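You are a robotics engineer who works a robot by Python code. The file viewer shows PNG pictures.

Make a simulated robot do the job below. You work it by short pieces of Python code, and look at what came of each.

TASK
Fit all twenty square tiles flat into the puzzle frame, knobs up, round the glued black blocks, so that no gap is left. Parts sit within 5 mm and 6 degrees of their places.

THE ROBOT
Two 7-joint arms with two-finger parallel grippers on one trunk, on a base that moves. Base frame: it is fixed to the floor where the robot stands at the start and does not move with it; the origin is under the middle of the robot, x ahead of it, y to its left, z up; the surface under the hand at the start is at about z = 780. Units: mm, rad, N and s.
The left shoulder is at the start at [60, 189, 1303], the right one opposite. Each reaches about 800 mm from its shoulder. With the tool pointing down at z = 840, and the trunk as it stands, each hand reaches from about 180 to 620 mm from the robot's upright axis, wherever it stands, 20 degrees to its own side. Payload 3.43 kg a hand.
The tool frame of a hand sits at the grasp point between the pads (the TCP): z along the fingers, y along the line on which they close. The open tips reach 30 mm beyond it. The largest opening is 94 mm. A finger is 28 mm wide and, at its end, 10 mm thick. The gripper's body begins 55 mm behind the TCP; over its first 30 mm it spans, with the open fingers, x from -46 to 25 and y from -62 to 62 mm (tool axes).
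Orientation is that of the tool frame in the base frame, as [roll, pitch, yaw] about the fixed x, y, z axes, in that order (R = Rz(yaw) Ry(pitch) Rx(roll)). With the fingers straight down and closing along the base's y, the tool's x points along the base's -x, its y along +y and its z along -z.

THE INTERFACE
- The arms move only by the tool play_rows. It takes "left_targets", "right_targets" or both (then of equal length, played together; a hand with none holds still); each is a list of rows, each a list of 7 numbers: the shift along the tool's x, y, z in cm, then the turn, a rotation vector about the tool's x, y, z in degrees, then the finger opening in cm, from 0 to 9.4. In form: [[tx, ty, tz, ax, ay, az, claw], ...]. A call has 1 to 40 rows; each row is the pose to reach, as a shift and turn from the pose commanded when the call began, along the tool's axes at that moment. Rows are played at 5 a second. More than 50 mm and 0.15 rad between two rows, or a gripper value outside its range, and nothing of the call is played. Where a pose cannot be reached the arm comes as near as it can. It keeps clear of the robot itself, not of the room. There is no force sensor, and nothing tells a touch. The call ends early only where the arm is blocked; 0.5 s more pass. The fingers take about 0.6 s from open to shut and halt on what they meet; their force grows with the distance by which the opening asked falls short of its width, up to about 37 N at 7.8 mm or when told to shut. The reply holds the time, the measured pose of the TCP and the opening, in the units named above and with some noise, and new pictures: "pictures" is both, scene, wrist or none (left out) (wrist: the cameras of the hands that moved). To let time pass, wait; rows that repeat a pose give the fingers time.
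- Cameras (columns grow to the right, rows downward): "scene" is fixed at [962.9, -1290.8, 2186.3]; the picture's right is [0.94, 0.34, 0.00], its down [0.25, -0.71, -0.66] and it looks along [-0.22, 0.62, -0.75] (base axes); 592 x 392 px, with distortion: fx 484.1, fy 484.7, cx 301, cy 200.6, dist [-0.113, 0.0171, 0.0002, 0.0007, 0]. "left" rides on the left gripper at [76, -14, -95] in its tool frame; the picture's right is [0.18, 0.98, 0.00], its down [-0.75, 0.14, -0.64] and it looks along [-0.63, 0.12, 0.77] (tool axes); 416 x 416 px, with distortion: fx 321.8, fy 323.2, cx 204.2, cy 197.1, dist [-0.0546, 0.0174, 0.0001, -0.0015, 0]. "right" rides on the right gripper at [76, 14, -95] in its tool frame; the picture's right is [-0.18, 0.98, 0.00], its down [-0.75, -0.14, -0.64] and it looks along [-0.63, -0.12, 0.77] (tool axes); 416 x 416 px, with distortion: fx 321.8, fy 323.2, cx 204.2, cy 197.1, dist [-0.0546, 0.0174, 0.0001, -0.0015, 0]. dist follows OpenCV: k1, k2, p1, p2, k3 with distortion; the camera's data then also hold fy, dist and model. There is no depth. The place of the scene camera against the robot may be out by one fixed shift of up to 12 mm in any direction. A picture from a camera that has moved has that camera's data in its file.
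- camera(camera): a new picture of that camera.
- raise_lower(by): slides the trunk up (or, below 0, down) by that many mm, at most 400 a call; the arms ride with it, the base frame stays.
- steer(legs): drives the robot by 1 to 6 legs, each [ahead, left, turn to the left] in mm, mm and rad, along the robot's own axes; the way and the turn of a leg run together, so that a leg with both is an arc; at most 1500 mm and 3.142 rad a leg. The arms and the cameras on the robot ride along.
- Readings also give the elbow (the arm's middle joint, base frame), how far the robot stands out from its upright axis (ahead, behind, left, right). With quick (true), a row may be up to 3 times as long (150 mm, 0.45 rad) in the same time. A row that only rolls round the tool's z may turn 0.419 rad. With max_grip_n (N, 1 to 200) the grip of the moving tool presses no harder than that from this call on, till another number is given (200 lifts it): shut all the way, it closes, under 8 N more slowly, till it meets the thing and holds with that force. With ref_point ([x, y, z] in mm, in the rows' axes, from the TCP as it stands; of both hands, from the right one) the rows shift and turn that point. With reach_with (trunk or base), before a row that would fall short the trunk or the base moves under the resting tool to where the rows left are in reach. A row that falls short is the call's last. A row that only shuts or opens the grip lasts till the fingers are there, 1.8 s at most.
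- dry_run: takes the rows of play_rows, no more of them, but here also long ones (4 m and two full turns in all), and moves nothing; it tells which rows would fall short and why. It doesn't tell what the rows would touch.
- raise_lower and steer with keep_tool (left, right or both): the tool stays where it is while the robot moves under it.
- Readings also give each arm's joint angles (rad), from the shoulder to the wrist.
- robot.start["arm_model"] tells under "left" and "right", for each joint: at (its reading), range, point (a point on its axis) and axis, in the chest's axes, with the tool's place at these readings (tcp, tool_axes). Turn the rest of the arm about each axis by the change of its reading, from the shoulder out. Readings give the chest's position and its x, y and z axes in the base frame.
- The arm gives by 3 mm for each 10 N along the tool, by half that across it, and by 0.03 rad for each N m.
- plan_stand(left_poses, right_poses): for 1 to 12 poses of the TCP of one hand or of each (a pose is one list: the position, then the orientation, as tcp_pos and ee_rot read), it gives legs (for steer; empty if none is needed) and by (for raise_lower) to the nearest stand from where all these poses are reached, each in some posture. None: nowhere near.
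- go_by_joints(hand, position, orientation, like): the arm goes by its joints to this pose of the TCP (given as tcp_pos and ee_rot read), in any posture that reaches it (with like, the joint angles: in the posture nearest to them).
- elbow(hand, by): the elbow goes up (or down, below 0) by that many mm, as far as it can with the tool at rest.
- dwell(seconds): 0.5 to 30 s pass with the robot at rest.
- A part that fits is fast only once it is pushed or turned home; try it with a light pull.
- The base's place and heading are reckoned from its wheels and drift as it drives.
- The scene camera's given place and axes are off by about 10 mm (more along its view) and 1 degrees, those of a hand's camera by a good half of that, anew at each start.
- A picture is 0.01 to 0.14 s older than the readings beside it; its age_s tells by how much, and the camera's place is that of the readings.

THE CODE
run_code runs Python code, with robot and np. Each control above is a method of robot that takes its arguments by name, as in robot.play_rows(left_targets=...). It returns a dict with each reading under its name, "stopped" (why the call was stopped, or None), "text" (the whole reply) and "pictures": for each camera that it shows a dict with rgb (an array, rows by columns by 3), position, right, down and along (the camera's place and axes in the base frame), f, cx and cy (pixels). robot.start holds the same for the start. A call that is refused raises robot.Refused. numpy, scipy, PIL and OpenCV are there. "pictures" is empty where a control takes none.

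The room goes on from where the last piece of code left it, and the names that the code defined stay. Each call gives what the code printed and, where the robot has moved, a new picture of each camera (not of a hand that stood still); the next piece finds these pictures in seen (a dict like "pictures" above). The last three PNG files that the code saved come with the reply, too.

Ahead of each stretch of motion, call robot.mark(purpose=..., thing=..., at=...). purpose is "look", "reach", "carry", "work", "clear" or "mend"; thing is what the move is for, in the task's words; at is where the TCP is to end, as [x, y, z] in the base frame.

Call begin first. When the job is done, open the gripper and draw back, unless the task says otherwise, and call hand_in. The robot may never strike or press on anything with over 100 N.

Request:
begin()

```text
The code runs in /workdir/runs/start0.
clock: 0.0
left_tcp_pos: [406.4, 77.2, 1066.6]
left_ee_rot: [3.141, 0.0, -3.141]
left_finger_gap: 93.8
left_joint angles: [-0.312, 0.525, 0.394, 1.829, 0.0, 0.393, 0.312]
left_elbow: [276.6, 119.7, 1510.6]
right_tcp_pos: [304.7, -279.6, 1084.5]
right_ee_rot: [3.14, -0.001, -3.141]
right_finger_gap: 93.8
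right_joint angles: [0.354, 0.264, 0.48, 2.208, 0.0, 0.19, -0.354]
right_elbow: [224.1, -250.4, 1549.1]
trunk travel left (down, up): [-875.0, 115.0]
robot x, y, heading: [-0.3, -0.4, -0.003]
stands out: [457.0, 230.0, 271.0, 342.0]
chest position: [2.2, -1.6, 1302.1]
chest axes: [[1.0, 0.0, -0.0014], [0.0, 1.0, 0.0006], [0.0014, -0.0006, 1.0]]
at 0 s; pictures: scene, right, left
```

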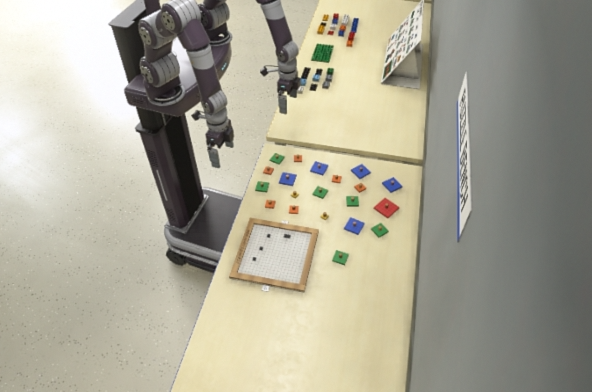

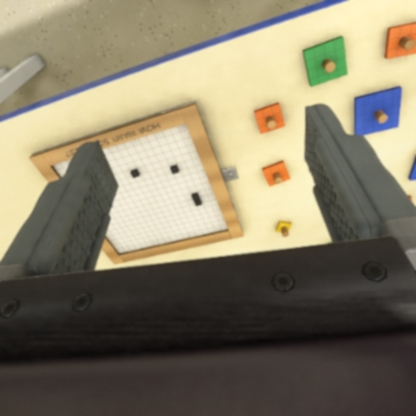

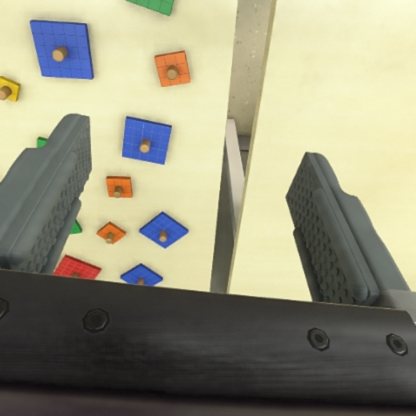

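```python
import numpy as np, cv2, json
from PIL import Image
S=robot.start
print(S.keys())
print(S['text'])
for k,v in S['pictures'].items():
    print(k,{a:(b if a!='rgb' else b.shape) for a,b in v.items()})
print(S['arm_model'])
def save(img,name,scale=1,crop=None):
    if crop: img=img[crop[1]:crop[3],crop[0]:crop[2]]
    im=cv2.resize(np.ascontiguousarray(img),None,fx=scale,fy=scale,interpolation=cv2.INTER_CUBIC)
    Image.fromarray(im).save(name)
save(S['pictures']['scene']['rgb'],'a.png',5,(215,135,425,305))
save(S['pictures']['right']['rgb'],'b.png',4,(10,70,300,290))
```

```text
dict_keys(['stopped', 'text', 'clock', 'left_tcp_pos', 'left_ee_rot', 'left_finger_gap', 'left_joint angles', 'left_elbow', 'right_tcp_pos', 'right_ee_rot', 'right_finger_gap', 'right_joint angles', 'right_elbow', 'trunk travel left (down, up)', 'robot x, y, heading', 'stands out', 'chest position', 'chest axes', 'pictures', 'arm_model'])
clock: 0.0
left_tcp_pos: [406.4, 77.2, 1066.6]
left_ee_rot: [3.141, 0.0, -3.141]
left_finger_gap: 93.8
left_joint angles: [-0.312, 0.525, 0.394, 1.829, 0.0, 0.393, 0.312]
left_elbow: [276.6, 119.7, 1510.6]
right_tcp_pos: [304.7, -279.6, 1084.5]
right_ee_rot: [3.14, -0.001, -3.141]
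right_finger_gap: 93.8
right_joint angles: [0.354, 0.264, 0.48, 2.208, 0.0, 0.19, -0.354]
right_elbow: [224.1, -250.4, 1549.1]
trunk travel left (down, up): [-875.0, 115.0]
robot x, y, heading: [-0.3, -0.4, -0.003]
stands out: [457.0, 230.0, 271.0, 342.0]
chest position: [2.2, -1.6, 1302.1]
chest axes: [[1.0, 0.0, -0.0014], [0.0, 1.0, 0.0006], [0.0014, -0.0006, 1.0]]
scene {'position': array([  962.9, -1290.8,  2186.3]), 'right': array([0.9417, 0.3365, 0.    ]), 'down': array([ 0.2534, -0.7092, -0.6579]), 'along': array([-0.2214,  0.6196, -0.7531]), 'f': 484.1, 'cx': 301.0, 'cy': 200.6, 'fy': 484.7, 'dist': array([-0.113 ,  0.0171,  0.0002,  0.0007,  0.    ]), 'model': 'radial', 'age_s': 0.052, 'rgb': (392, 592, 3)}
right {'position': array([ 229.1, -266.5, 1178.9]), 'right': array([ 1.843e-01,  9.829e-01, -8.000e-04]), 'down': array([ 0.7543, -0.1409,  0.6413]), 'along': array([ 0.6302, -0.1187, -0.7673]), 'f': 321.8, 'cx': 204.2, 'cy': 197.1, 'fy': 323.2, 'dist': array([-0.0546,  0.0174,  0.0001, -0.0015,  0.    ]), 'model': 'radial', 'age_s': 0.045, 'rgb': (416, 416, 3)}
left {'position': array([ 330.4,   62.7, 1161.4]), 'right': array([-1.834e-01,  9.830e-01, -1.000e-04]), 'down': array([0.7543, 0.1409, 0.6412]), 'along': array([ 0.6303,  0.1175, -0.7673]), 'f': 321.8, 'cx': 204.2, 'cy': 197.1, 'fy': 323.2, 'dist': array([-0.0546,  0.0174,  0.0001, -0.0015,  0.    ]), 'model': 'radial', 'age_s': 0.043, 'rgb': (416, 416, 3)}
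{'left': {'at': [-0.31241, 0.52517, 0.39444, 1.82858, -0.00035, 0.39305, 0.31259], 'range': [[-2.25147, 2.25147], [-0.31416, 2.70526], [-0.45379, 1.65806], [0.03491, 2.56563], [-2.86234, 2.86234], [-2.00713, 0.95993], [-3.00197, 3.00197]], 'point': [[58.3, 189.6, -99.6], [58.2, 189.7, 0.4], [133.7, 165.3, 137.9], [273.8, 120.1, 206.7], [335.9, 100.0, 140.2], [403.3, 78.2, -29.6], [403.4, 78.2, -99.6]], 'axis': [[-0.0014, 0.0006, 1.0], [0.3073, 0.9516, -0.0002], [0.3073, 0.9516, -0.0002], [0.3073, 0.9516, -0.0002], [-0.3661, 0.1184, 0.923], [0.3076, 0.9515, 0.0], [-0.0019, 0.0007, 1.0]], 'slides': [False, False, False, False, False, False, False], 'tcp': [403.7, 78.1, -234.6], 'tool_axes': [[-1.0, 0.0001, -0.0019], [0.0001, 1.0, -0.0007], [0.0019, -0.0007, -1.0]]}, 'right': {'at': [0.35378, 0.26442, 0.47944, 2.20749, 0.00035, 0.18989, -0.3543], 'range': [[-2.25147, 2.25147], [-0.31416, 2.70526], [-0.45379, 1.65806], [0.03491, 2.56563], [-2.86234, 2.86234], [-2.00713, 0.95993], [-3.00197, 3.00197]], 'point': [[58.3, -188.0, -99.4], [58.2, -188.0, 0.6], [96.9, -202.3, 153.9], [221.5, -248.3, 247.5], [268.9, -265.8, 169.1], [301.8, -278.0, -11.4], [302.0, -278.0, -81.4]], 'axis': [[0.0014, -0.0006, -1.0], [0.3465, 0.938, -0.0001], [0.3465, 0.938, -0.0001], [0.3465, 0.938, -0.0001], [0.1789, -0.0662, -0.9816], [0.3469, 0.9379, 0.0], [0.0019, -0.0008, -1.0]], 'slides': [False, False, False, False, False, False, False], 'tcp': [302.2, -278.2, -216.4], 'tool_axes': [[-1.0, -0.0001, -0.0019], [-0.0001, 1.0, -0.0008], [0.0019, -0.0008, -1.0]]}}
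at 0 s; pictures: a.png, b.png
```

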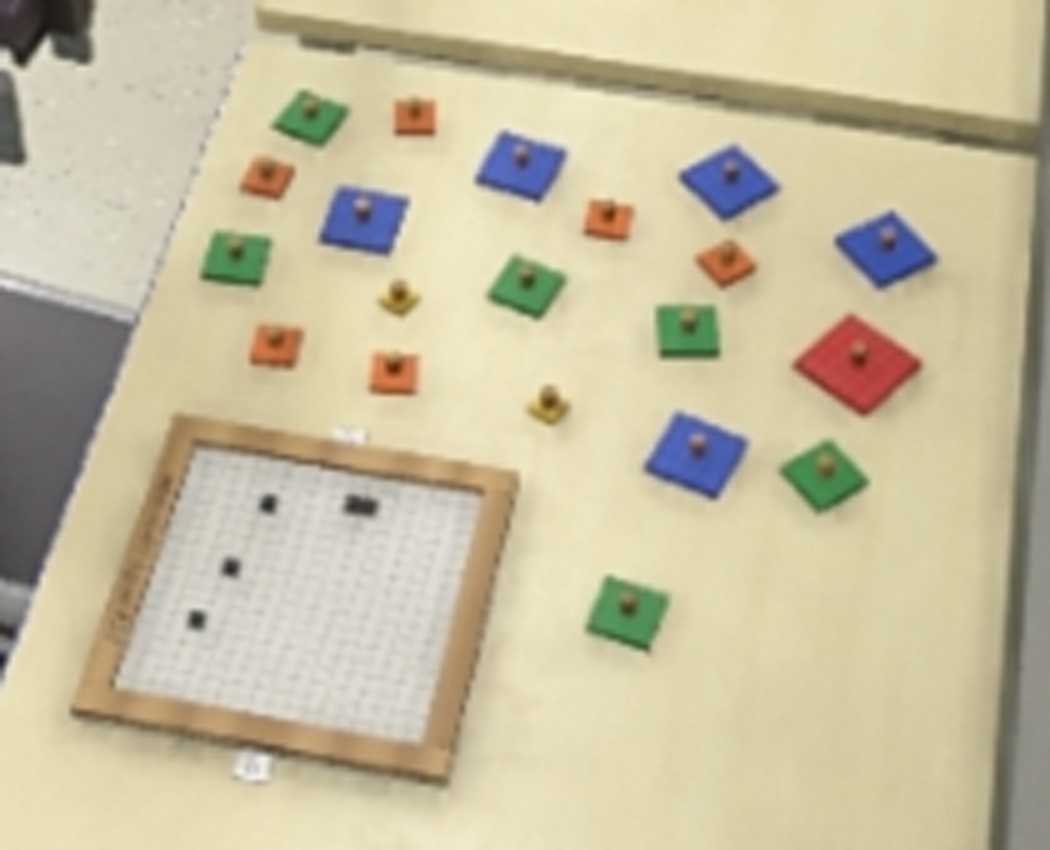

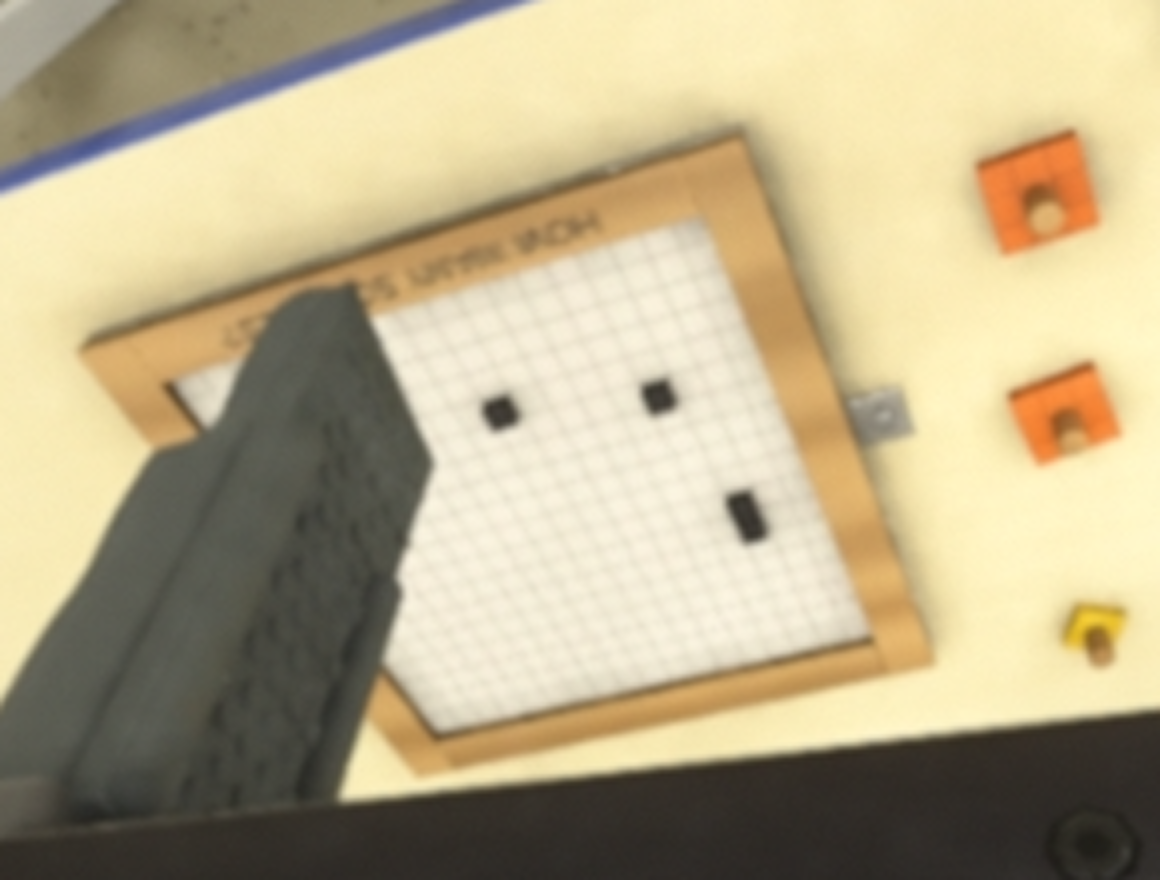

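```python
from scipy.spatial.transform import Rotation as Rot
def grab(cam,n=6):
    ims=[];ps=[]
    for i in range(n):
        r=robot.camera(camera=cam); p=r['pictures'][cam]; ims.append(p['rgb'].astype(np.float32)); ps.append(p)
    p=dict(ps[-1]); p['rgb']=np.clip(np.mean(ims,0)+.5,0,255).astype(np.uint8); p['rgbf']=np.mean(ims,0)
    for k in ['position','right','down','along']: p[k]=np.mean([q[k] for q in ps],0)
    p['pos_sd']=np.std([q['position'] for q in ps],0)
    return p,r
def camR(p):
    R=np.array([p['right'],p['down'],p['along']]); U,_,V=np.linalg.svd(R); return U@V
def proj(p,X):
    X=np.asarray(X,float); Xc=(X-p['position'])@camR(p).T
    x=Xc[...,0]/Xc[...,2]; y=Xc[...,1]/Xc[...,2]; k1,k2,p1,p2,k3=p['dist']; r2=x*x+y*y
    d=1+k1*r2+k2*r2*r2+k3*r2**3
    xd=x*d+2*p1*x*y+p2*(r2+2*x*x); yd=y*d+p1*(r2+2*y*y)+2*p2*x*y
    return np.stack([p['f']*xd+p['cx'],p['fy']*yd+p['cy']],-1)
def ray(p,uv):
    uv=np.asarray(uv,float).reshape(-1,1,2)
    K=np.array([[p['f'],0,p['cx']],[0,p['fy'],p['cy']],[0,0,1]])
    n=cv2.undistortPointsIter(uv,K,np.array(p['dist']),None,None,(3,50,1e-9)).reshape(-1,2)
    d=np.c_[n,np.ones(len(n))]@camR(p); return d
def back(p,uv,z):
    d=ray(p,uv); t=(z-p['position'][2])/d[:,2]; return p['position']+d*t[:,None]
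def rect(p,z,x0,x1,y0,y1,s=2):
    # picture up = +x, picture left = +y
    xs=x1-(np.arange(int((x1-x0)*s))+.5)/s; ys=y1-(np.arange(int((y1-y0)*s))+.5)/s
    X,Y=np.meshgrid(xs,ys,indexing='ij'); uv=proj(p,np.stack([X,Y,np.full_like(X,z)],-1)).astype(np.float32)
    return cv2.remap(p['rgb'],uv[...,0],uv[...,1],cv2.INTER_CUBIC)
def gridify(im,x1,y1,s,step=50):
    im=im.copy()
    H,W=im.shape[:2]
    for x in range(int(x1//step*step),int(x1-H/s),-step):
        r=int((x1-x)*s); cv2.line(im,(0,r),(12,r),(0,0,0),1); cv2.putText(im,str(x),(14,r+4),0,.4,(0,0,0),1)
    for y in range(int(y1//step*step),int(y1-W/s),-step):
        c=int((y1-y)*s); cv2.line(im,(c,0),(c,12),(0,0,0),1); cv2.putText(im,str(y),(c-14,24),0,.4,(0,0,0),1)
    return im
P0={}
for c in ['scene','right','left']:
    P0[c],r=grab(c,8); print(c,P0[c]['pos_sd'],r['clock'])
for c in ['scene','right','left']:
    Image.fromarray(gridify(rect(P0[c],785,230,900,-640,120,1.6),900,120,1.6)).save(c+'.png')
```

```text
Traceback (most recent call last):
  File "code2", line 41, in <module>
    P0[c],r=grab(c,8); print(c,P0[c]['pos_sd'],r['clock'])
                                               ~^^^^^^^^^
KeyError: 'clock'
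at 0 s; pictures: none, as the robot has not moved
```

```python
print(r.keys(), r['text'])
for c in ['scene','right','left']:
    P0[c],r=grab(c,8); print(c,P0[c]['pos_sd'])
for c in ['scene','right','left']:
    Image.fromarray(gridify(rect(P0[c],785,230,900,-640,120,1.6),900,120,1.6)).save(c+'.png')
```

```text
dict_keys(['stopped', 'text', 'taken', 'pictures']) taken
scene [1.13686838e-13 0.00000000e+00 4.54747351e-13]
right [2.84217094e-14 0.00000000e+00 2.27373675e-13]
left [5.68434189e-14 7.10542736e-15 2.27373675e-13]
at 0 s; pictures: scene.png, right.png, left.png
```

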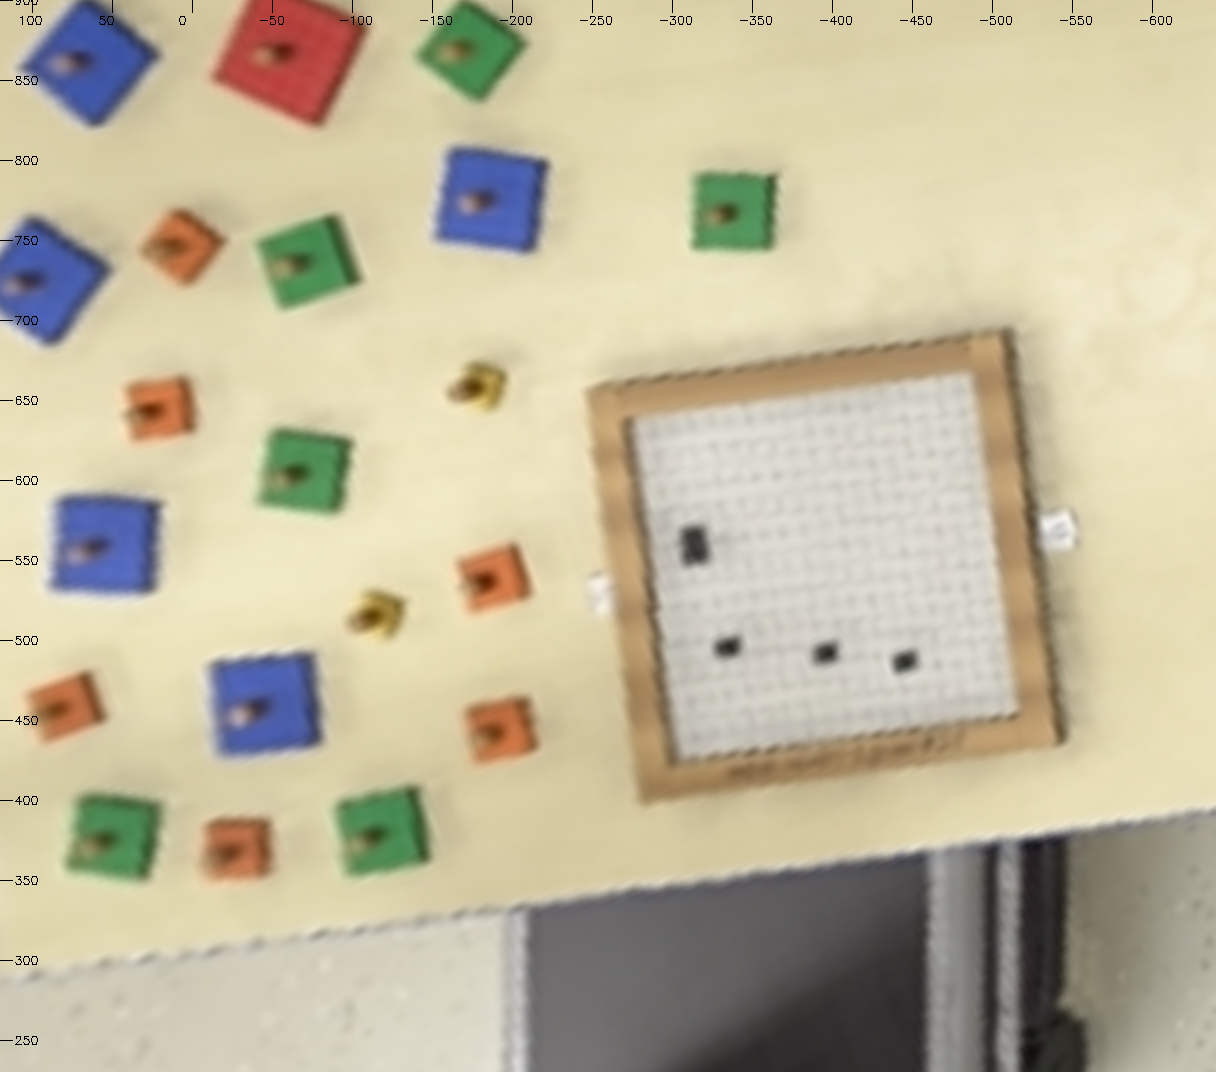

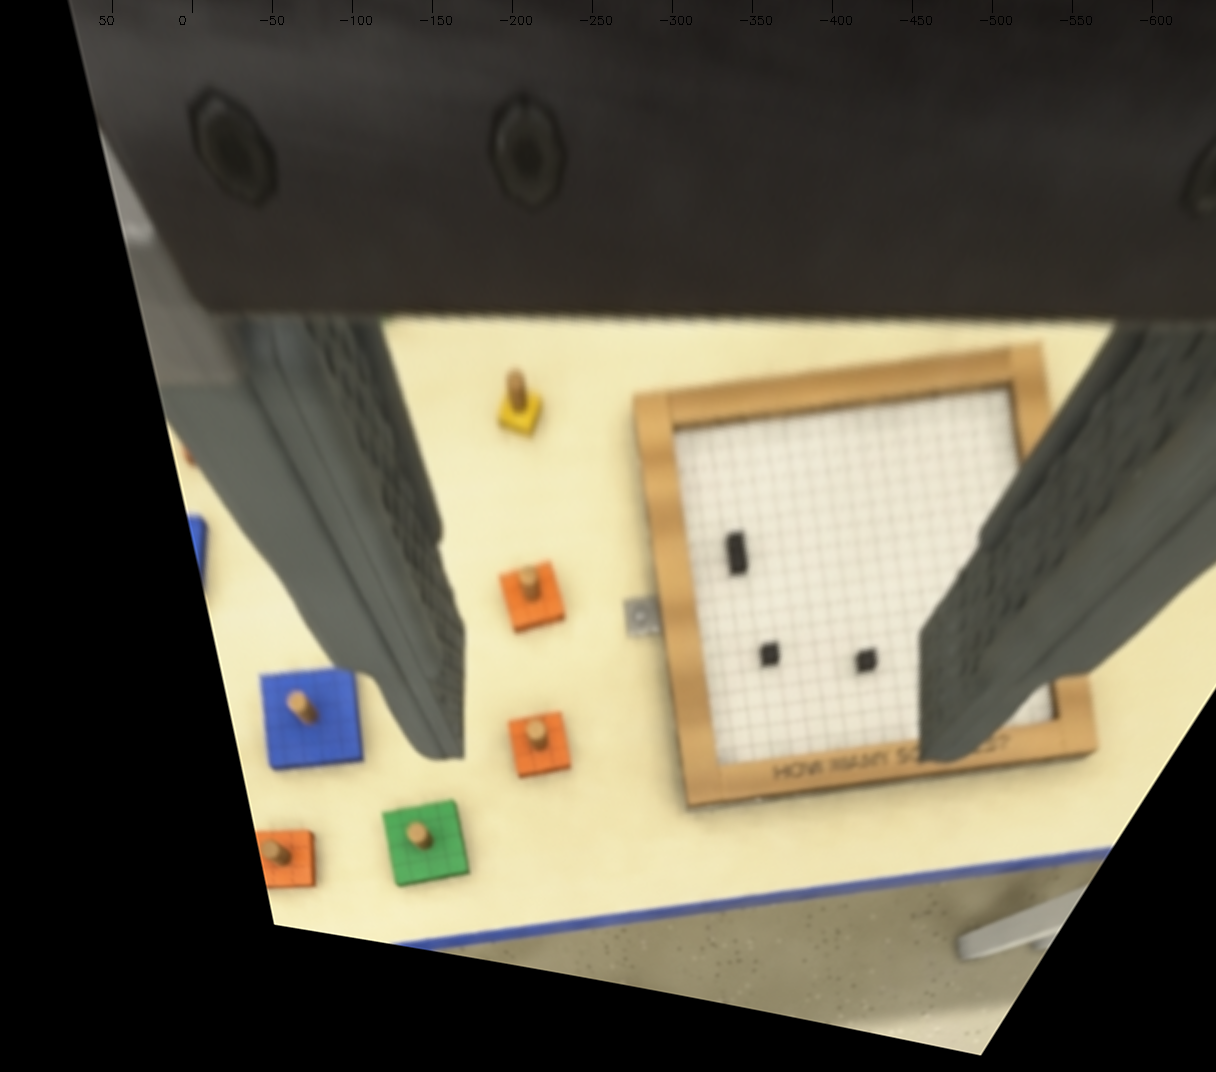

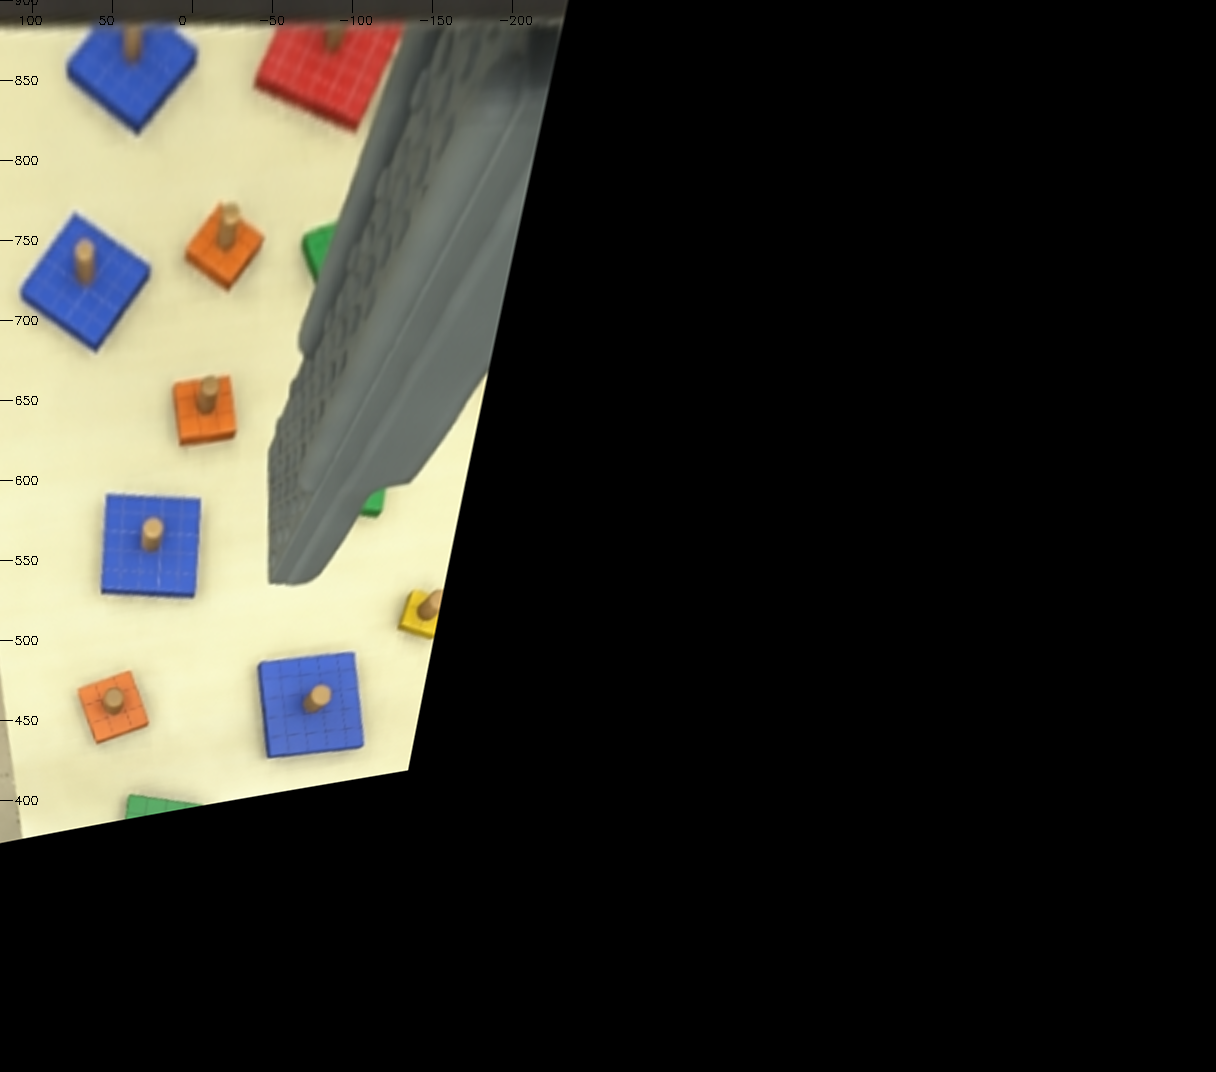

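```python
Image.fromarray(gridify(rect(P0['right'],783,380,700,-580,-260,3.2),700,-260,3.2)).save('a.png')
Image.fromarray(gridify(rect(P0['scene'],783,380,700,-560,-240,3.2),700,-240,3.2)).save('b.png')
save(P0['left']['rgb'],'c.png',4,(0,0,250,300))
```

```text
at 0 s; pictures: a.png, b.png, c.png
```

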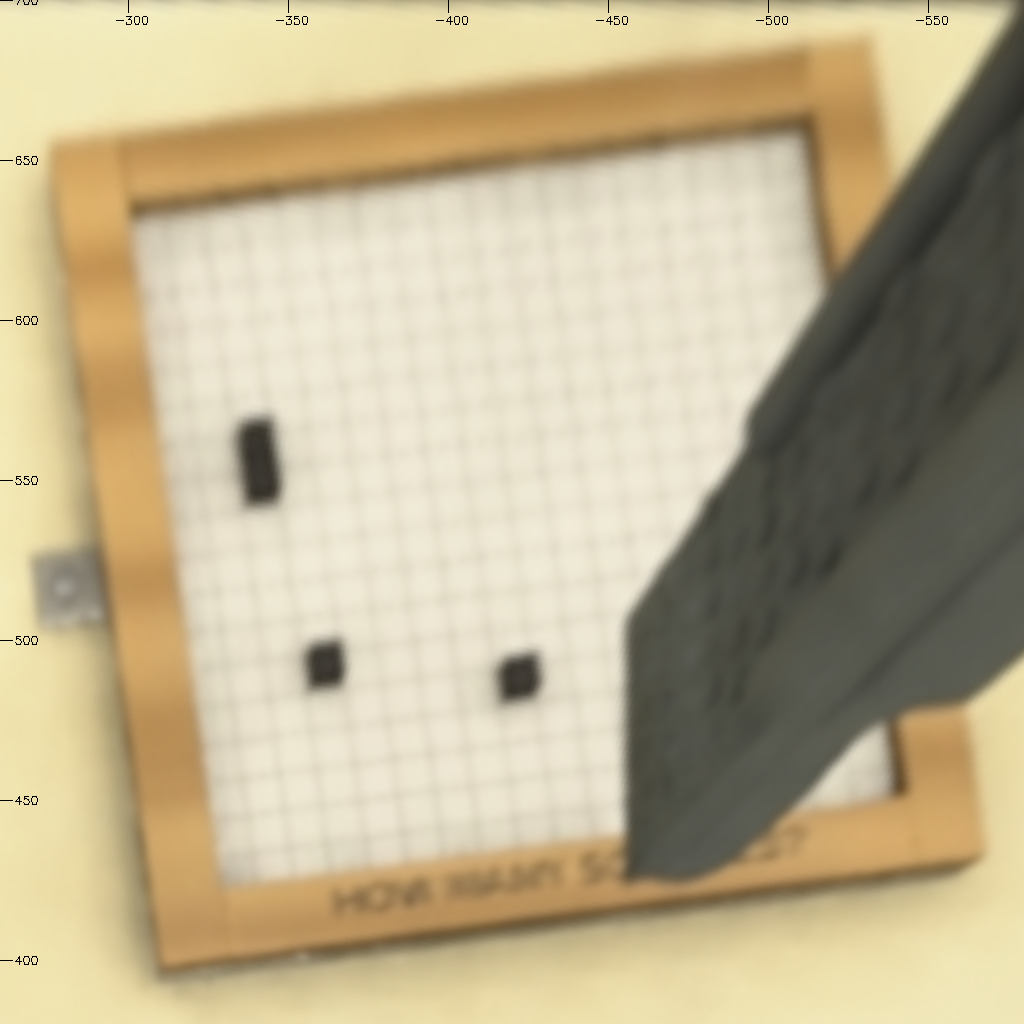

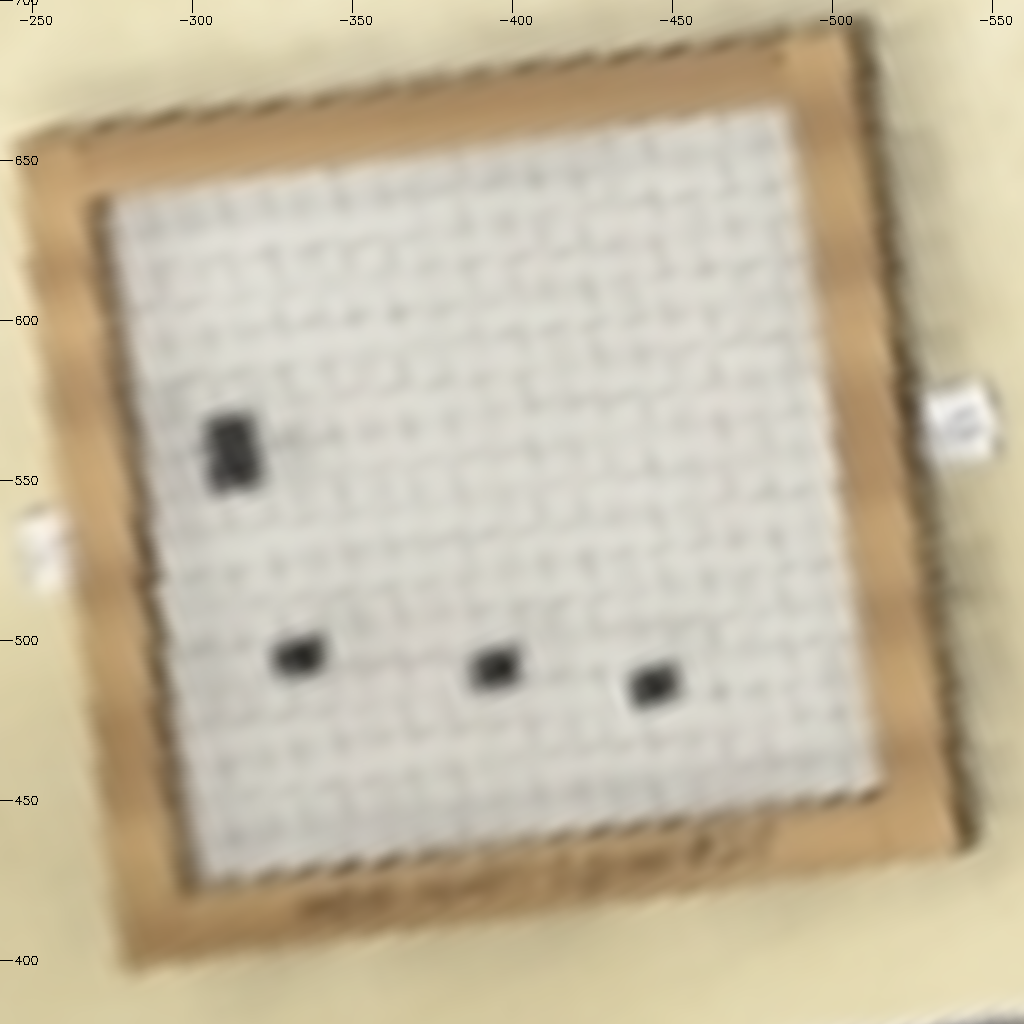

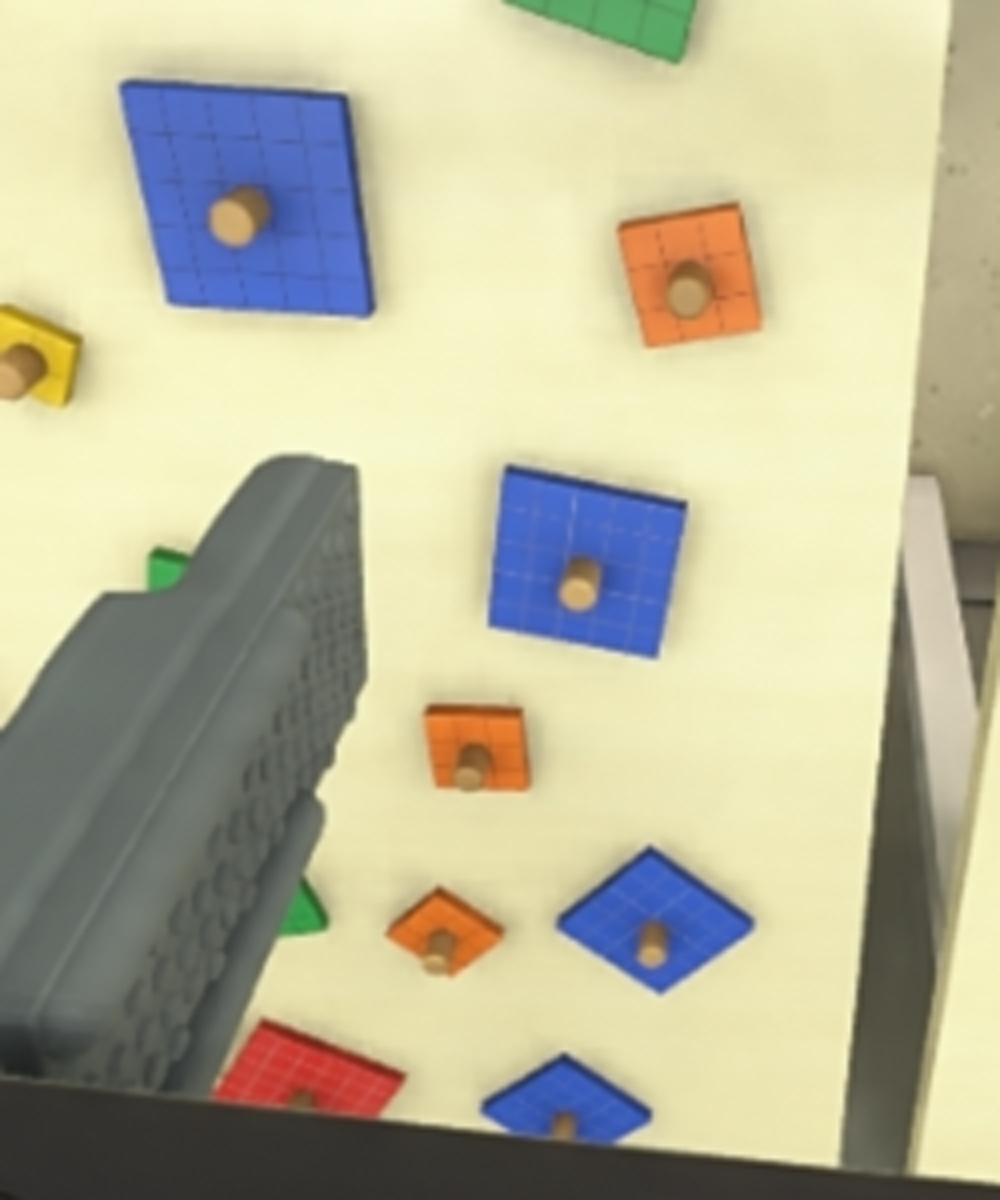

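```python
H=cv2.getPerspectiveTransform(np.float32([[187,894],[880,797],[787,101],[95,198]]),np.float32([[0,0],[18,0],[18,18],[0,18]]))
print(cv2.perspectiveTransform(np.float32([[[228,434],[232,472],[296,656],[492,668],[650,686]]]),H))
H=cv2.getPerspectiveTransform(np.float32([[222,888],[906,796],[813,115],[131,207]]),np.float32([[0,0],[18,0],[18,18],[0,18]]))
print(cv2.perspectiveTransform(np.float32([[[256,438],[262,480],[325,661],[520,674]]]),H))
def solve(blk,cnt,N=18):
    g=np.zeros((N,N),bool)
    for c,r in blk: g[r,c]=True
    sols=[];cur=[]
    def rec():
        idx=np.argmin(g)
        if g.flat[idx]: sols.append(list(cur)); return
        r,c=divmod(int(idx),N)
        for s in sorted(cnt,reverse=True):
            if cnt[s] and r+s<=N and c+s<=N and not g[r:r+s,c:c+s].any():
                g[r:r+s,c:c+s]=True;cnt[s]-=1;cur.append((s,c,r)); rec(); cur.pop();cnt[s]+=1;g[r:r+s,c:c+s]=False
    rec(); return sols
import time
t=time.time()
BLK=[(2,10),(2,11),(3,5),(8,4),(12,3)]
sols=solve(BLK,{2:2,3:6,4:6,5:5,6:1}); print(len(sols),time.time()-t)
for s in sols[:10]: print(s)
```

```text
[[[ 2.5990384 11.528517 ]
  [ 2.572724  10.549109 ]
  [ 3.5841937  5.6502333]
  [ 8.544024   4.6492987]
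  [12.51301    3.6313932]]]
[[[ 2.4387434 11.553027 ]
  [ 2.4483514 10.440886 ]
  [ 3.450952   5.522924 ]
  [ 8.450721   4.5052485]]]
1 0.021686553955078125
[(3, 0, 0), (5, 3, 0), (4, 8, 0), (3, 12, 0), (3, 15, 0), (3, 0, 3), (5, 13, 3), (4, 9, 4), (5, 4, 5), (4, 0, 6), (4, 9, 8), (5, 13, 8), (2, 0, 10), (4, 3, 10), (2, 7, 10), (3, 0, 12), (6, 7, 12), (5, 13, 13), (4, 3, 14), (3, 0, 15)]
at 0 s; pictures: none, as the robot has not moved
```

```python
SOL=sols[0]
save(P0['scene']['rgb'],'a.png',4,(90,0,340,290))
Image.fromarray(gridify(rect(P0['scene'],230,-450,550,-500,500,1),550,500,1,100)).save('b.png')
save(P0['left']['rgb'],'c.png',4,(180,0,330,310))
print(back(P0['left'],[[232,120],[232,140],[245,150],[222,290]],0))
print(back(P0['left'],[[232,120],[232,140],[245,150],[222,290]],700))
print(back(P0['right'],[[38,58],[0,80],[44,65]],0),back(P0['right'],[[38,58],[0,80],[44,65]],230))
```

```text
[[ 877.46842531  275.99539674    0.        ]
 [ 964.36151746  297.05171015    0.        ]
 [1000.52579285  362.05004006    0.        ]
 [2002.03582007  487.51580198    0.        ]]
[[547.73887673 147.43781303 700.        ]
 [582.25969017 155.80304724 700.        ]
 [596.6270026  181.62552823 700.        ]
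 [994.50605078 231.47045896 700.        ]]
[[  455.94621983  -912.11890955     0.        ]
 [  499.9558259  -1092.71058993     0.        ]
 [  482.85257956  -902.74621578     0.        ]] [[ 411.68917465 -786.16051682  230.        ]
 [ 447.11263313 -931.51927965  230.        ]
 [ 433.34618097 -778.61640865  230.        ]]
at 0 s; pictures: a.png, b.png, c.png
```

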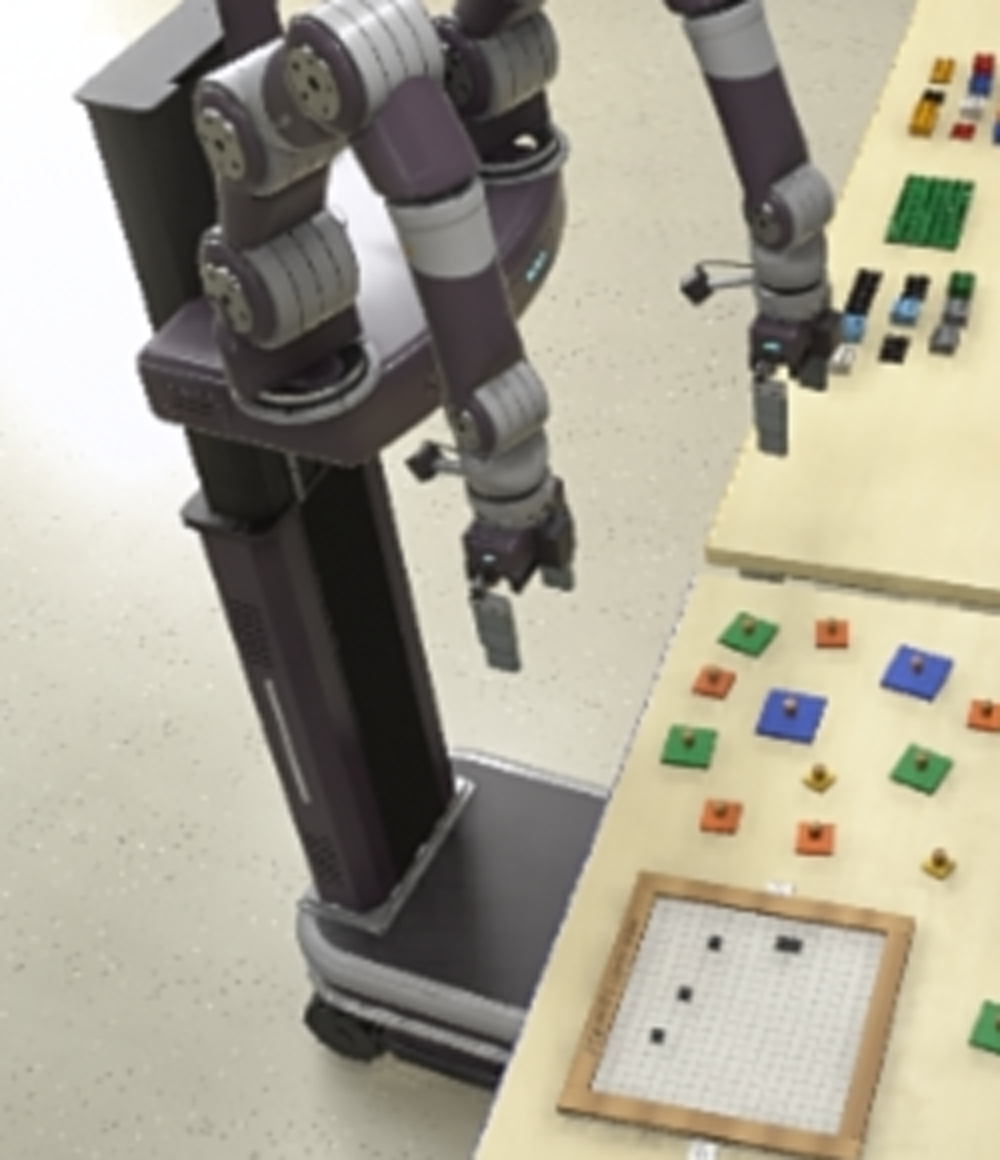

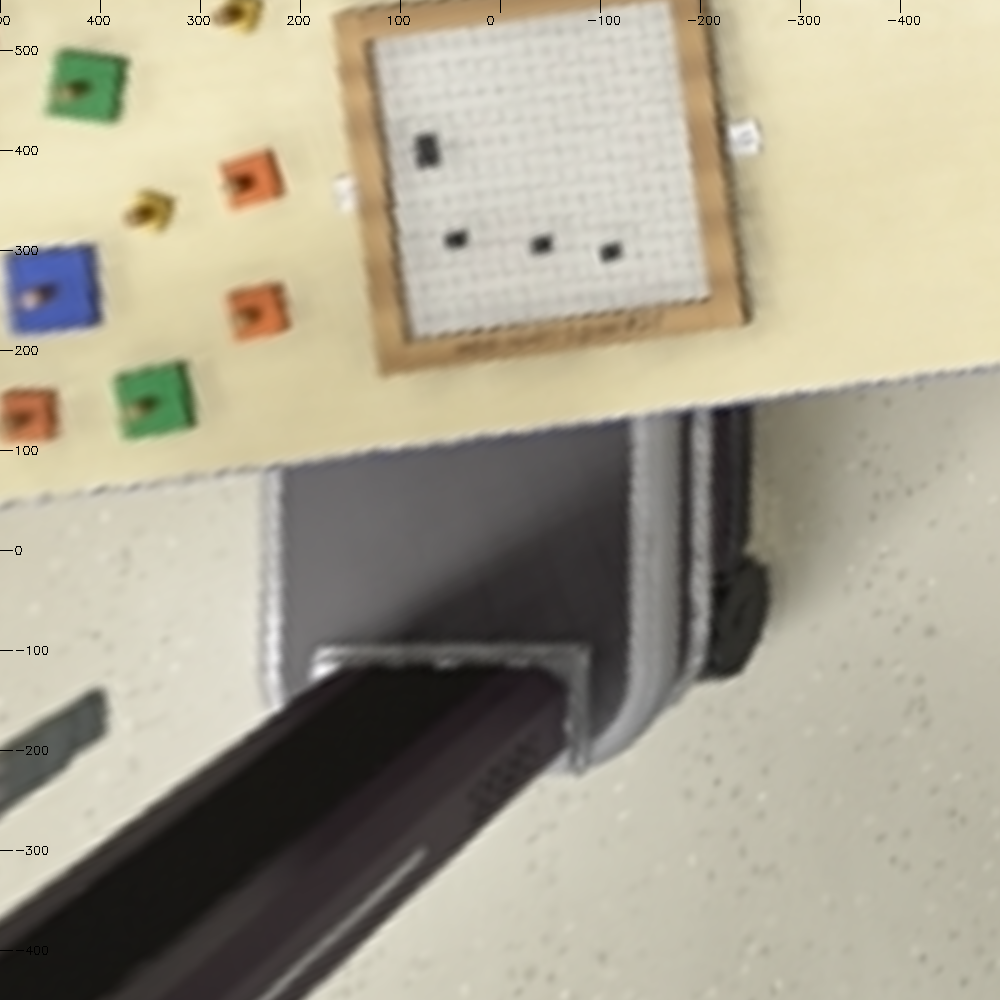

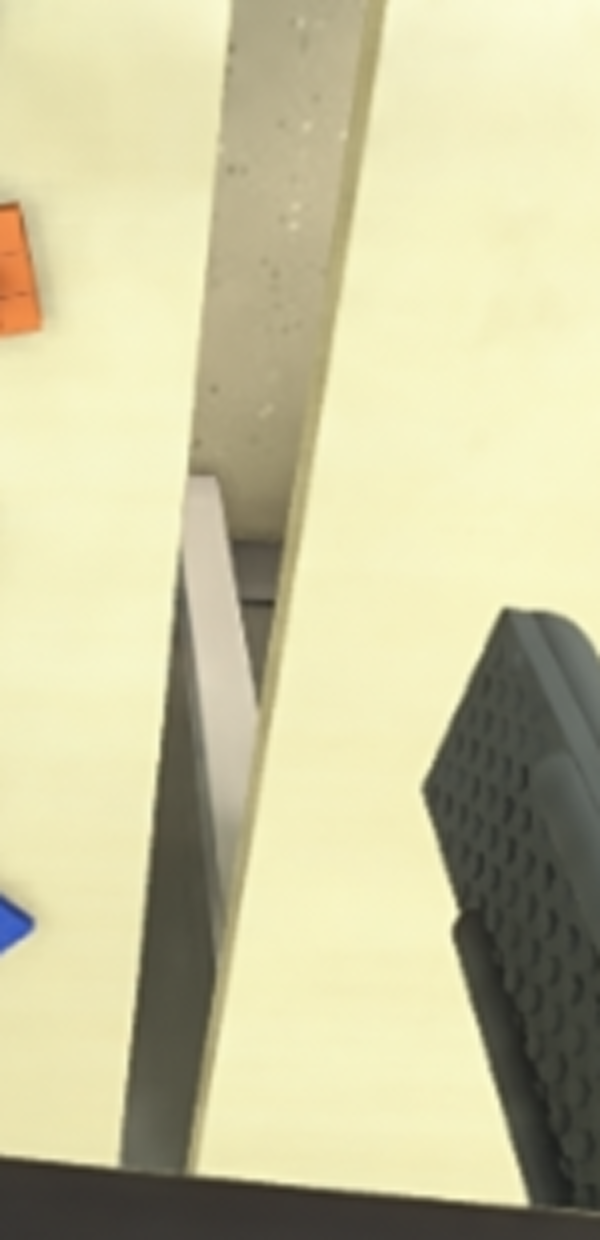

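```python
def Rz(a): c,s=np.cos(a),np.sin(a); return np.array([[c,-s,0],[s,c,0],[0,0,1.]])
RD=np.diag([-1.,1,-1])
def toolR(psi): return Rz(psi)@RD
def rpy(R): return Rot.from_matrix(R).as_euler('xyz')
def Rof(e): return Rot.from_euler('xyz',e).as_matrix()
TILES=dict(B1=(5,862,36),R1=(6,867,-89),G1=(4,869,-203),B2=(5,775,-215),G2=(4,767,-367),B3=(5,724,65),O1=(3,746,-21),G3=(4,736,-100),
 Y1=(2,650,-206),O2=(3,645,-8),G4=(4,606,-99),B4=(5,559,25),O3=(3,530,-214),Y2=(2,517,-145),O4=(3,459,49),B5=(5,460,-75),O5=(3,437,-217),G5=(4,377,19),O6=(3,367,-56),G6=(4,375,-146))
FR0=np.array([421.,-329.]); FY=np.radians(7.7)
def place_xy(s,c,r): return FR0+Rz(FY)[:2,:2]@np.array([(r+s/2)*12,-(c+s/2)*12])
def test(stand,pts,dz=0):
    out=[]
    for n,(x,y) in pts.items():
        ps=[]
        for z in (815,880):
            p=Rz(-stand[2])@np.array([x-stand[0],y-stand[1],z-dz]); ps.append(list(map(float,p))+list(map(float,rpy(toolR(FY-stand[2])))))
        r=robot.plan_stand(left_poses=ps)
        if r.get('legs') or r.get('by') or r.get('legs') is None: out.append((n,r.get('legs'),r.get('by')))
    return out
r=robot.plan_stand(left_poses=[[500,100,820,3.141,0,3.141]]); print(r)
pl={str(s):place_xy(*s) for s in SOL}
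A=(61,-386,np.radians(-25)); B=(251,-286,np.radians(-25))
for dz in (0,-80):
    print('A',dz,test(A,{k:v[1:] for k,v in TILES.items() if v[1]<700},dz),test(A,pl,dz))
    print('B',dz,test(B,{k:v[1:] for k,v in TILES.items() if v[1]>600},dz),test(B,pl,dz))
```

```text
{'stopped': None, 'text': 'legs: []\nby: -200.0', 'legs': [], 'by': -200.0, 'pictures': {}}
A 0 [('Y1', [], -200.0), ('O2', [[0.0, 75.0, 0.0]], -200.0), ('G4', [], -100.0), ('B4', [], -200.0), ('O4', [], -100.0)] [('(3, 15, 0)', [], -100.0), ('(5, 13, 3)', [], -100.0), ('(4, 9, 8)', [], -100.0), ('(5, 13, 8)', [], -200.0), ('(4, 3, 10)', [], -100.0), ('(2, 7, 10)', [], -100.0), ('(3, 0, 12)', [], -100.0), ('(6, 7, 12)', [], -200.0), ('(5, 13, 13)', [[0.0, 0.0, -0.262]], -200.0), ('(4, 3, 14)', [], -100.0), ('(3, 0, 15)', [], -100.0)]
B 0 [('B1', [[0.0, 75.0, 0.0]], -200.0), ('R1', [[0.0, 75.0, 0.0]], -200.0), ('G1', [[0.0, 75.0, 0.0]], -200.0), ('B2', [], -100.0), ('G2', [], -100.0), ('B3', [], -100.0)] [('(3, 15, 0)', [], -100.0), ('(5, 13, 8)', [], -100.0), ('(5, 13, 13)', [], -100.0)]
A -80 [('Y1', [], -100.0), ('O2', [[0.0, 75.0, 0.0]], -100.0), ('B4', [], -100.0)] [('(5, 13, 8)', [], -100.0), ('(6, 7, 12)', [], -100.0), ('(5, 13, 13)', [[0.0, 0.0, -0.262]], -100.0), ('(4, 3, 14)', [], -100.0)]
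B -80 [('B1', [[0.0, 75.0, 0.0]], -100.0), ('R1', [[0.0, 75.0, 0.0]], -100.0), ('G1', [[0.0, 0.0, -0.262]], -100.0), ('G2', [], -100.0)] []
at 0 s; pictures: scene
```

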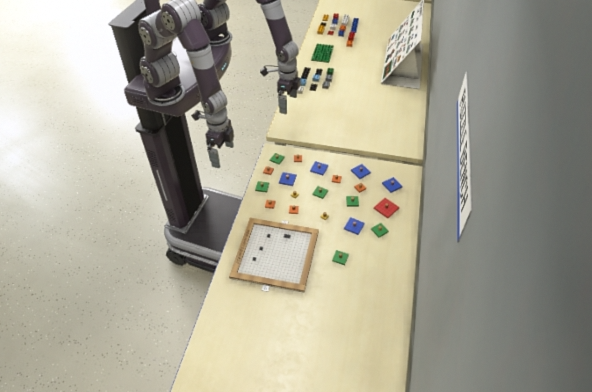

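```python
for name,uv in dict(frontbottom=(180,116),fronttop=(184,101),rearbottom=(130,105),reartop=(125,89),j1ring=(168,98),j2=(146,73),tip=(216,167)).items():
    print(name,[np.round(back(P0['scene'],[uv],z)[0]).tolist() for z in (950,1000,1050,1100,1150,1200,1300)])
print(proj(P0['scene'],[[60,-189-60,1303],[304.7,-279.6-52,1054.5]]))
for dz in (-100,-140,-170):
    for b in (-70,-30,0,30,60,90):
        ok=[]
        for rad in range(120,561,20):
            p=[60+rad*np.cos(np.radians(b)),189+rad*np.sin(np.radians(b))]
            r=robot.plan_stand(left_poses=[[float(p[0]),float(p[1]),z-dz]+list(map(float,rpy(toolR(np.radians(33))))) for z in (815,870)])
            if r['legs']==[] and not r['by']: ok.append(rad)
        print(dz,b,ok[:1],ok[-1:],len(ok))
```

```text
frontbottom [[-16.0, -10.0, 950.0], [24.0, -62.0, 1000.0], [63.0, -114.0, 1050.0], [103.0, -166.0, 1100.0], [143.0, -218.0, 1150.0], [182.0, -269.0, 1200.0], [261.0, -373.0, 1300.0]]
fronttop [[-49.0, 83.0, 950.0], [-8.0, 27.0, 1000.0], [33.0, -28.0, 1050.0], [74.0, -84.0, 1100.0], [115.0, -139.0, 1150.0], [155.0, -195.0, 1200.0], [237.0, -306.0, 1300.0]]
rearbottom [[-255.0, -14.0, 950.0], [-206.0, -66.0, 1000.0], [-157.0, -117.0, 1050.0], [-108.0, -169.0, 1100.0], [-58.0, -221.0, 1150.0], [-9.0, -272.0, 1200.0], [90.0, -376.0, 1300.0]]
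reartop [[-342.0, 76.0, 950.0], [-289.0, 21.0, 1000.0], [-236.0, -34.0, 1050.0], [-183.0, -90.0, 1100.0], [-131.0, -145.0, 1150.0], [-78.0, -200.0, 1200.0], [28.0, -311.0, 1300.0]]
j1ring [[-125.0, 79.0, 950.0], [-81.0, 24.0, 1000.0], [-37.0, -31.0, 1050.0], [7.0, -87.0, 1100.0], [51.0, -142.0, 1150.0], [95.0, -198.0, 1200.0], [183.0, -309.0, 1300.0]]
j2 [[-319.0, 211.0, 950.0], [-267.0, 150.0, 1000.0], [-215.0, 90.0, 1050.0], [-163.0, 29.0, 1100.0], [-111.0, -32.0, 1150.0], [-59.0, -93.0, 1200.0], [44.0, -214.0, 1300.0]]
tip [[255.0, -225.0, 950.0], [283.0, -268.0, 1000.0], [312.0, -311.0, 1050.0], [341.0, -355.0, 1100.0], [369.0, -398.0, 1150.0], [398.0, -441.0, 1200.0], [455.0, -527.0, 1300.0]]
[[144.08869919  79.06158079]
 [211.12390551 169.57986213]]
-100 -70 [420] [420] 1
-100 -30 [160] [440] 15
-100 0 [140] [440] 16
-100 30 [140] [440] 16
-100 60 [140] [440] 16
-100 90 [140] [440] 16
-140 -70 [] [] 0
-140 -30 [220] [460] 13
-140 0 [200] [460] 14
-140 30 [220] [460] 13
-140 60 [160] [460] 16
-140 90 [160] [460] 16
-170 -70 [] [] 0
-170 -30 [220] [460] 13
-170 0 [200] [460] 14
-170 30 [220] [460] 13
-170 60 [180] [460] 15
-170 90 [180] [460] 15
at 0 s; pictures: scene
```

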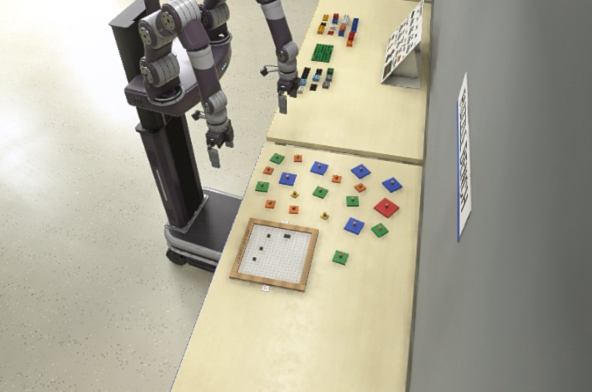

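```python
def row_from(p0,R0,p,R,g):
    d=R0.T@(np.asarray(p,float)-p0)/10; rv=np.degrees(Rot.from_matrix(R0.T@R).as_rotvec())
    return [float(v) for v in list(d)+list(rv)+[g/10]]
p0=np.array(S['left_tcp_pos']);R0=Rof(S['left_ee_rot'])
def dry(x,y,z,psi):
    return robot.dry_run(left_targets=[row_from(p0,R0,[x,y,z+80],toolR(psi),30),row_from(p0,R0,[x,y,z],toolR(psi),30)])
r=dry(60+520,189,815+100,0.5); print(r)
r=dry(60+480,189,815+100,0.5); print(r)
r=dry(60+600,189,815+100,0.5); print(r)
```

```text
{'stopped': None, 'text': 'every row is in reach', 'every row is in reach': '', 'pictures': {}}
{'stopped': None, 'text': 'every row is in reach', 'every row is in reach': '', 'pictures': {}}
{'stopped': None, 'text': 'left hand would fall short: row 1, 2 (row 1: joint 6 at its end (1 is at the shoulder); short by 45.0 mm and 0.07 rad; no clear posture reaches the last pose from here; it does with the base 100.0 mm ahead and 0.0 to the left; it does with the tool turned by [-0.14, -0.506, 0.0] rad about the base axes; with reach_with the robot looks for a place from which the rows are in reach)', 'left hand would fall short': 'row 1, 2 (row 1: joint 6 at its end (1 is at the shoulder); short by 45.0 mm and 0.07 rad; no clear posture reaches the last pose from here; it does with the base 100.0 mm ahead and 0.0 to the left; it does with the tool turned by [-0.14, -0.506, 0.0] rad about the base axes; with reach_with the robot looks for a place from which the rows are in reach)', 'pictures': {}}
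at 0 s; pictures: scene
```

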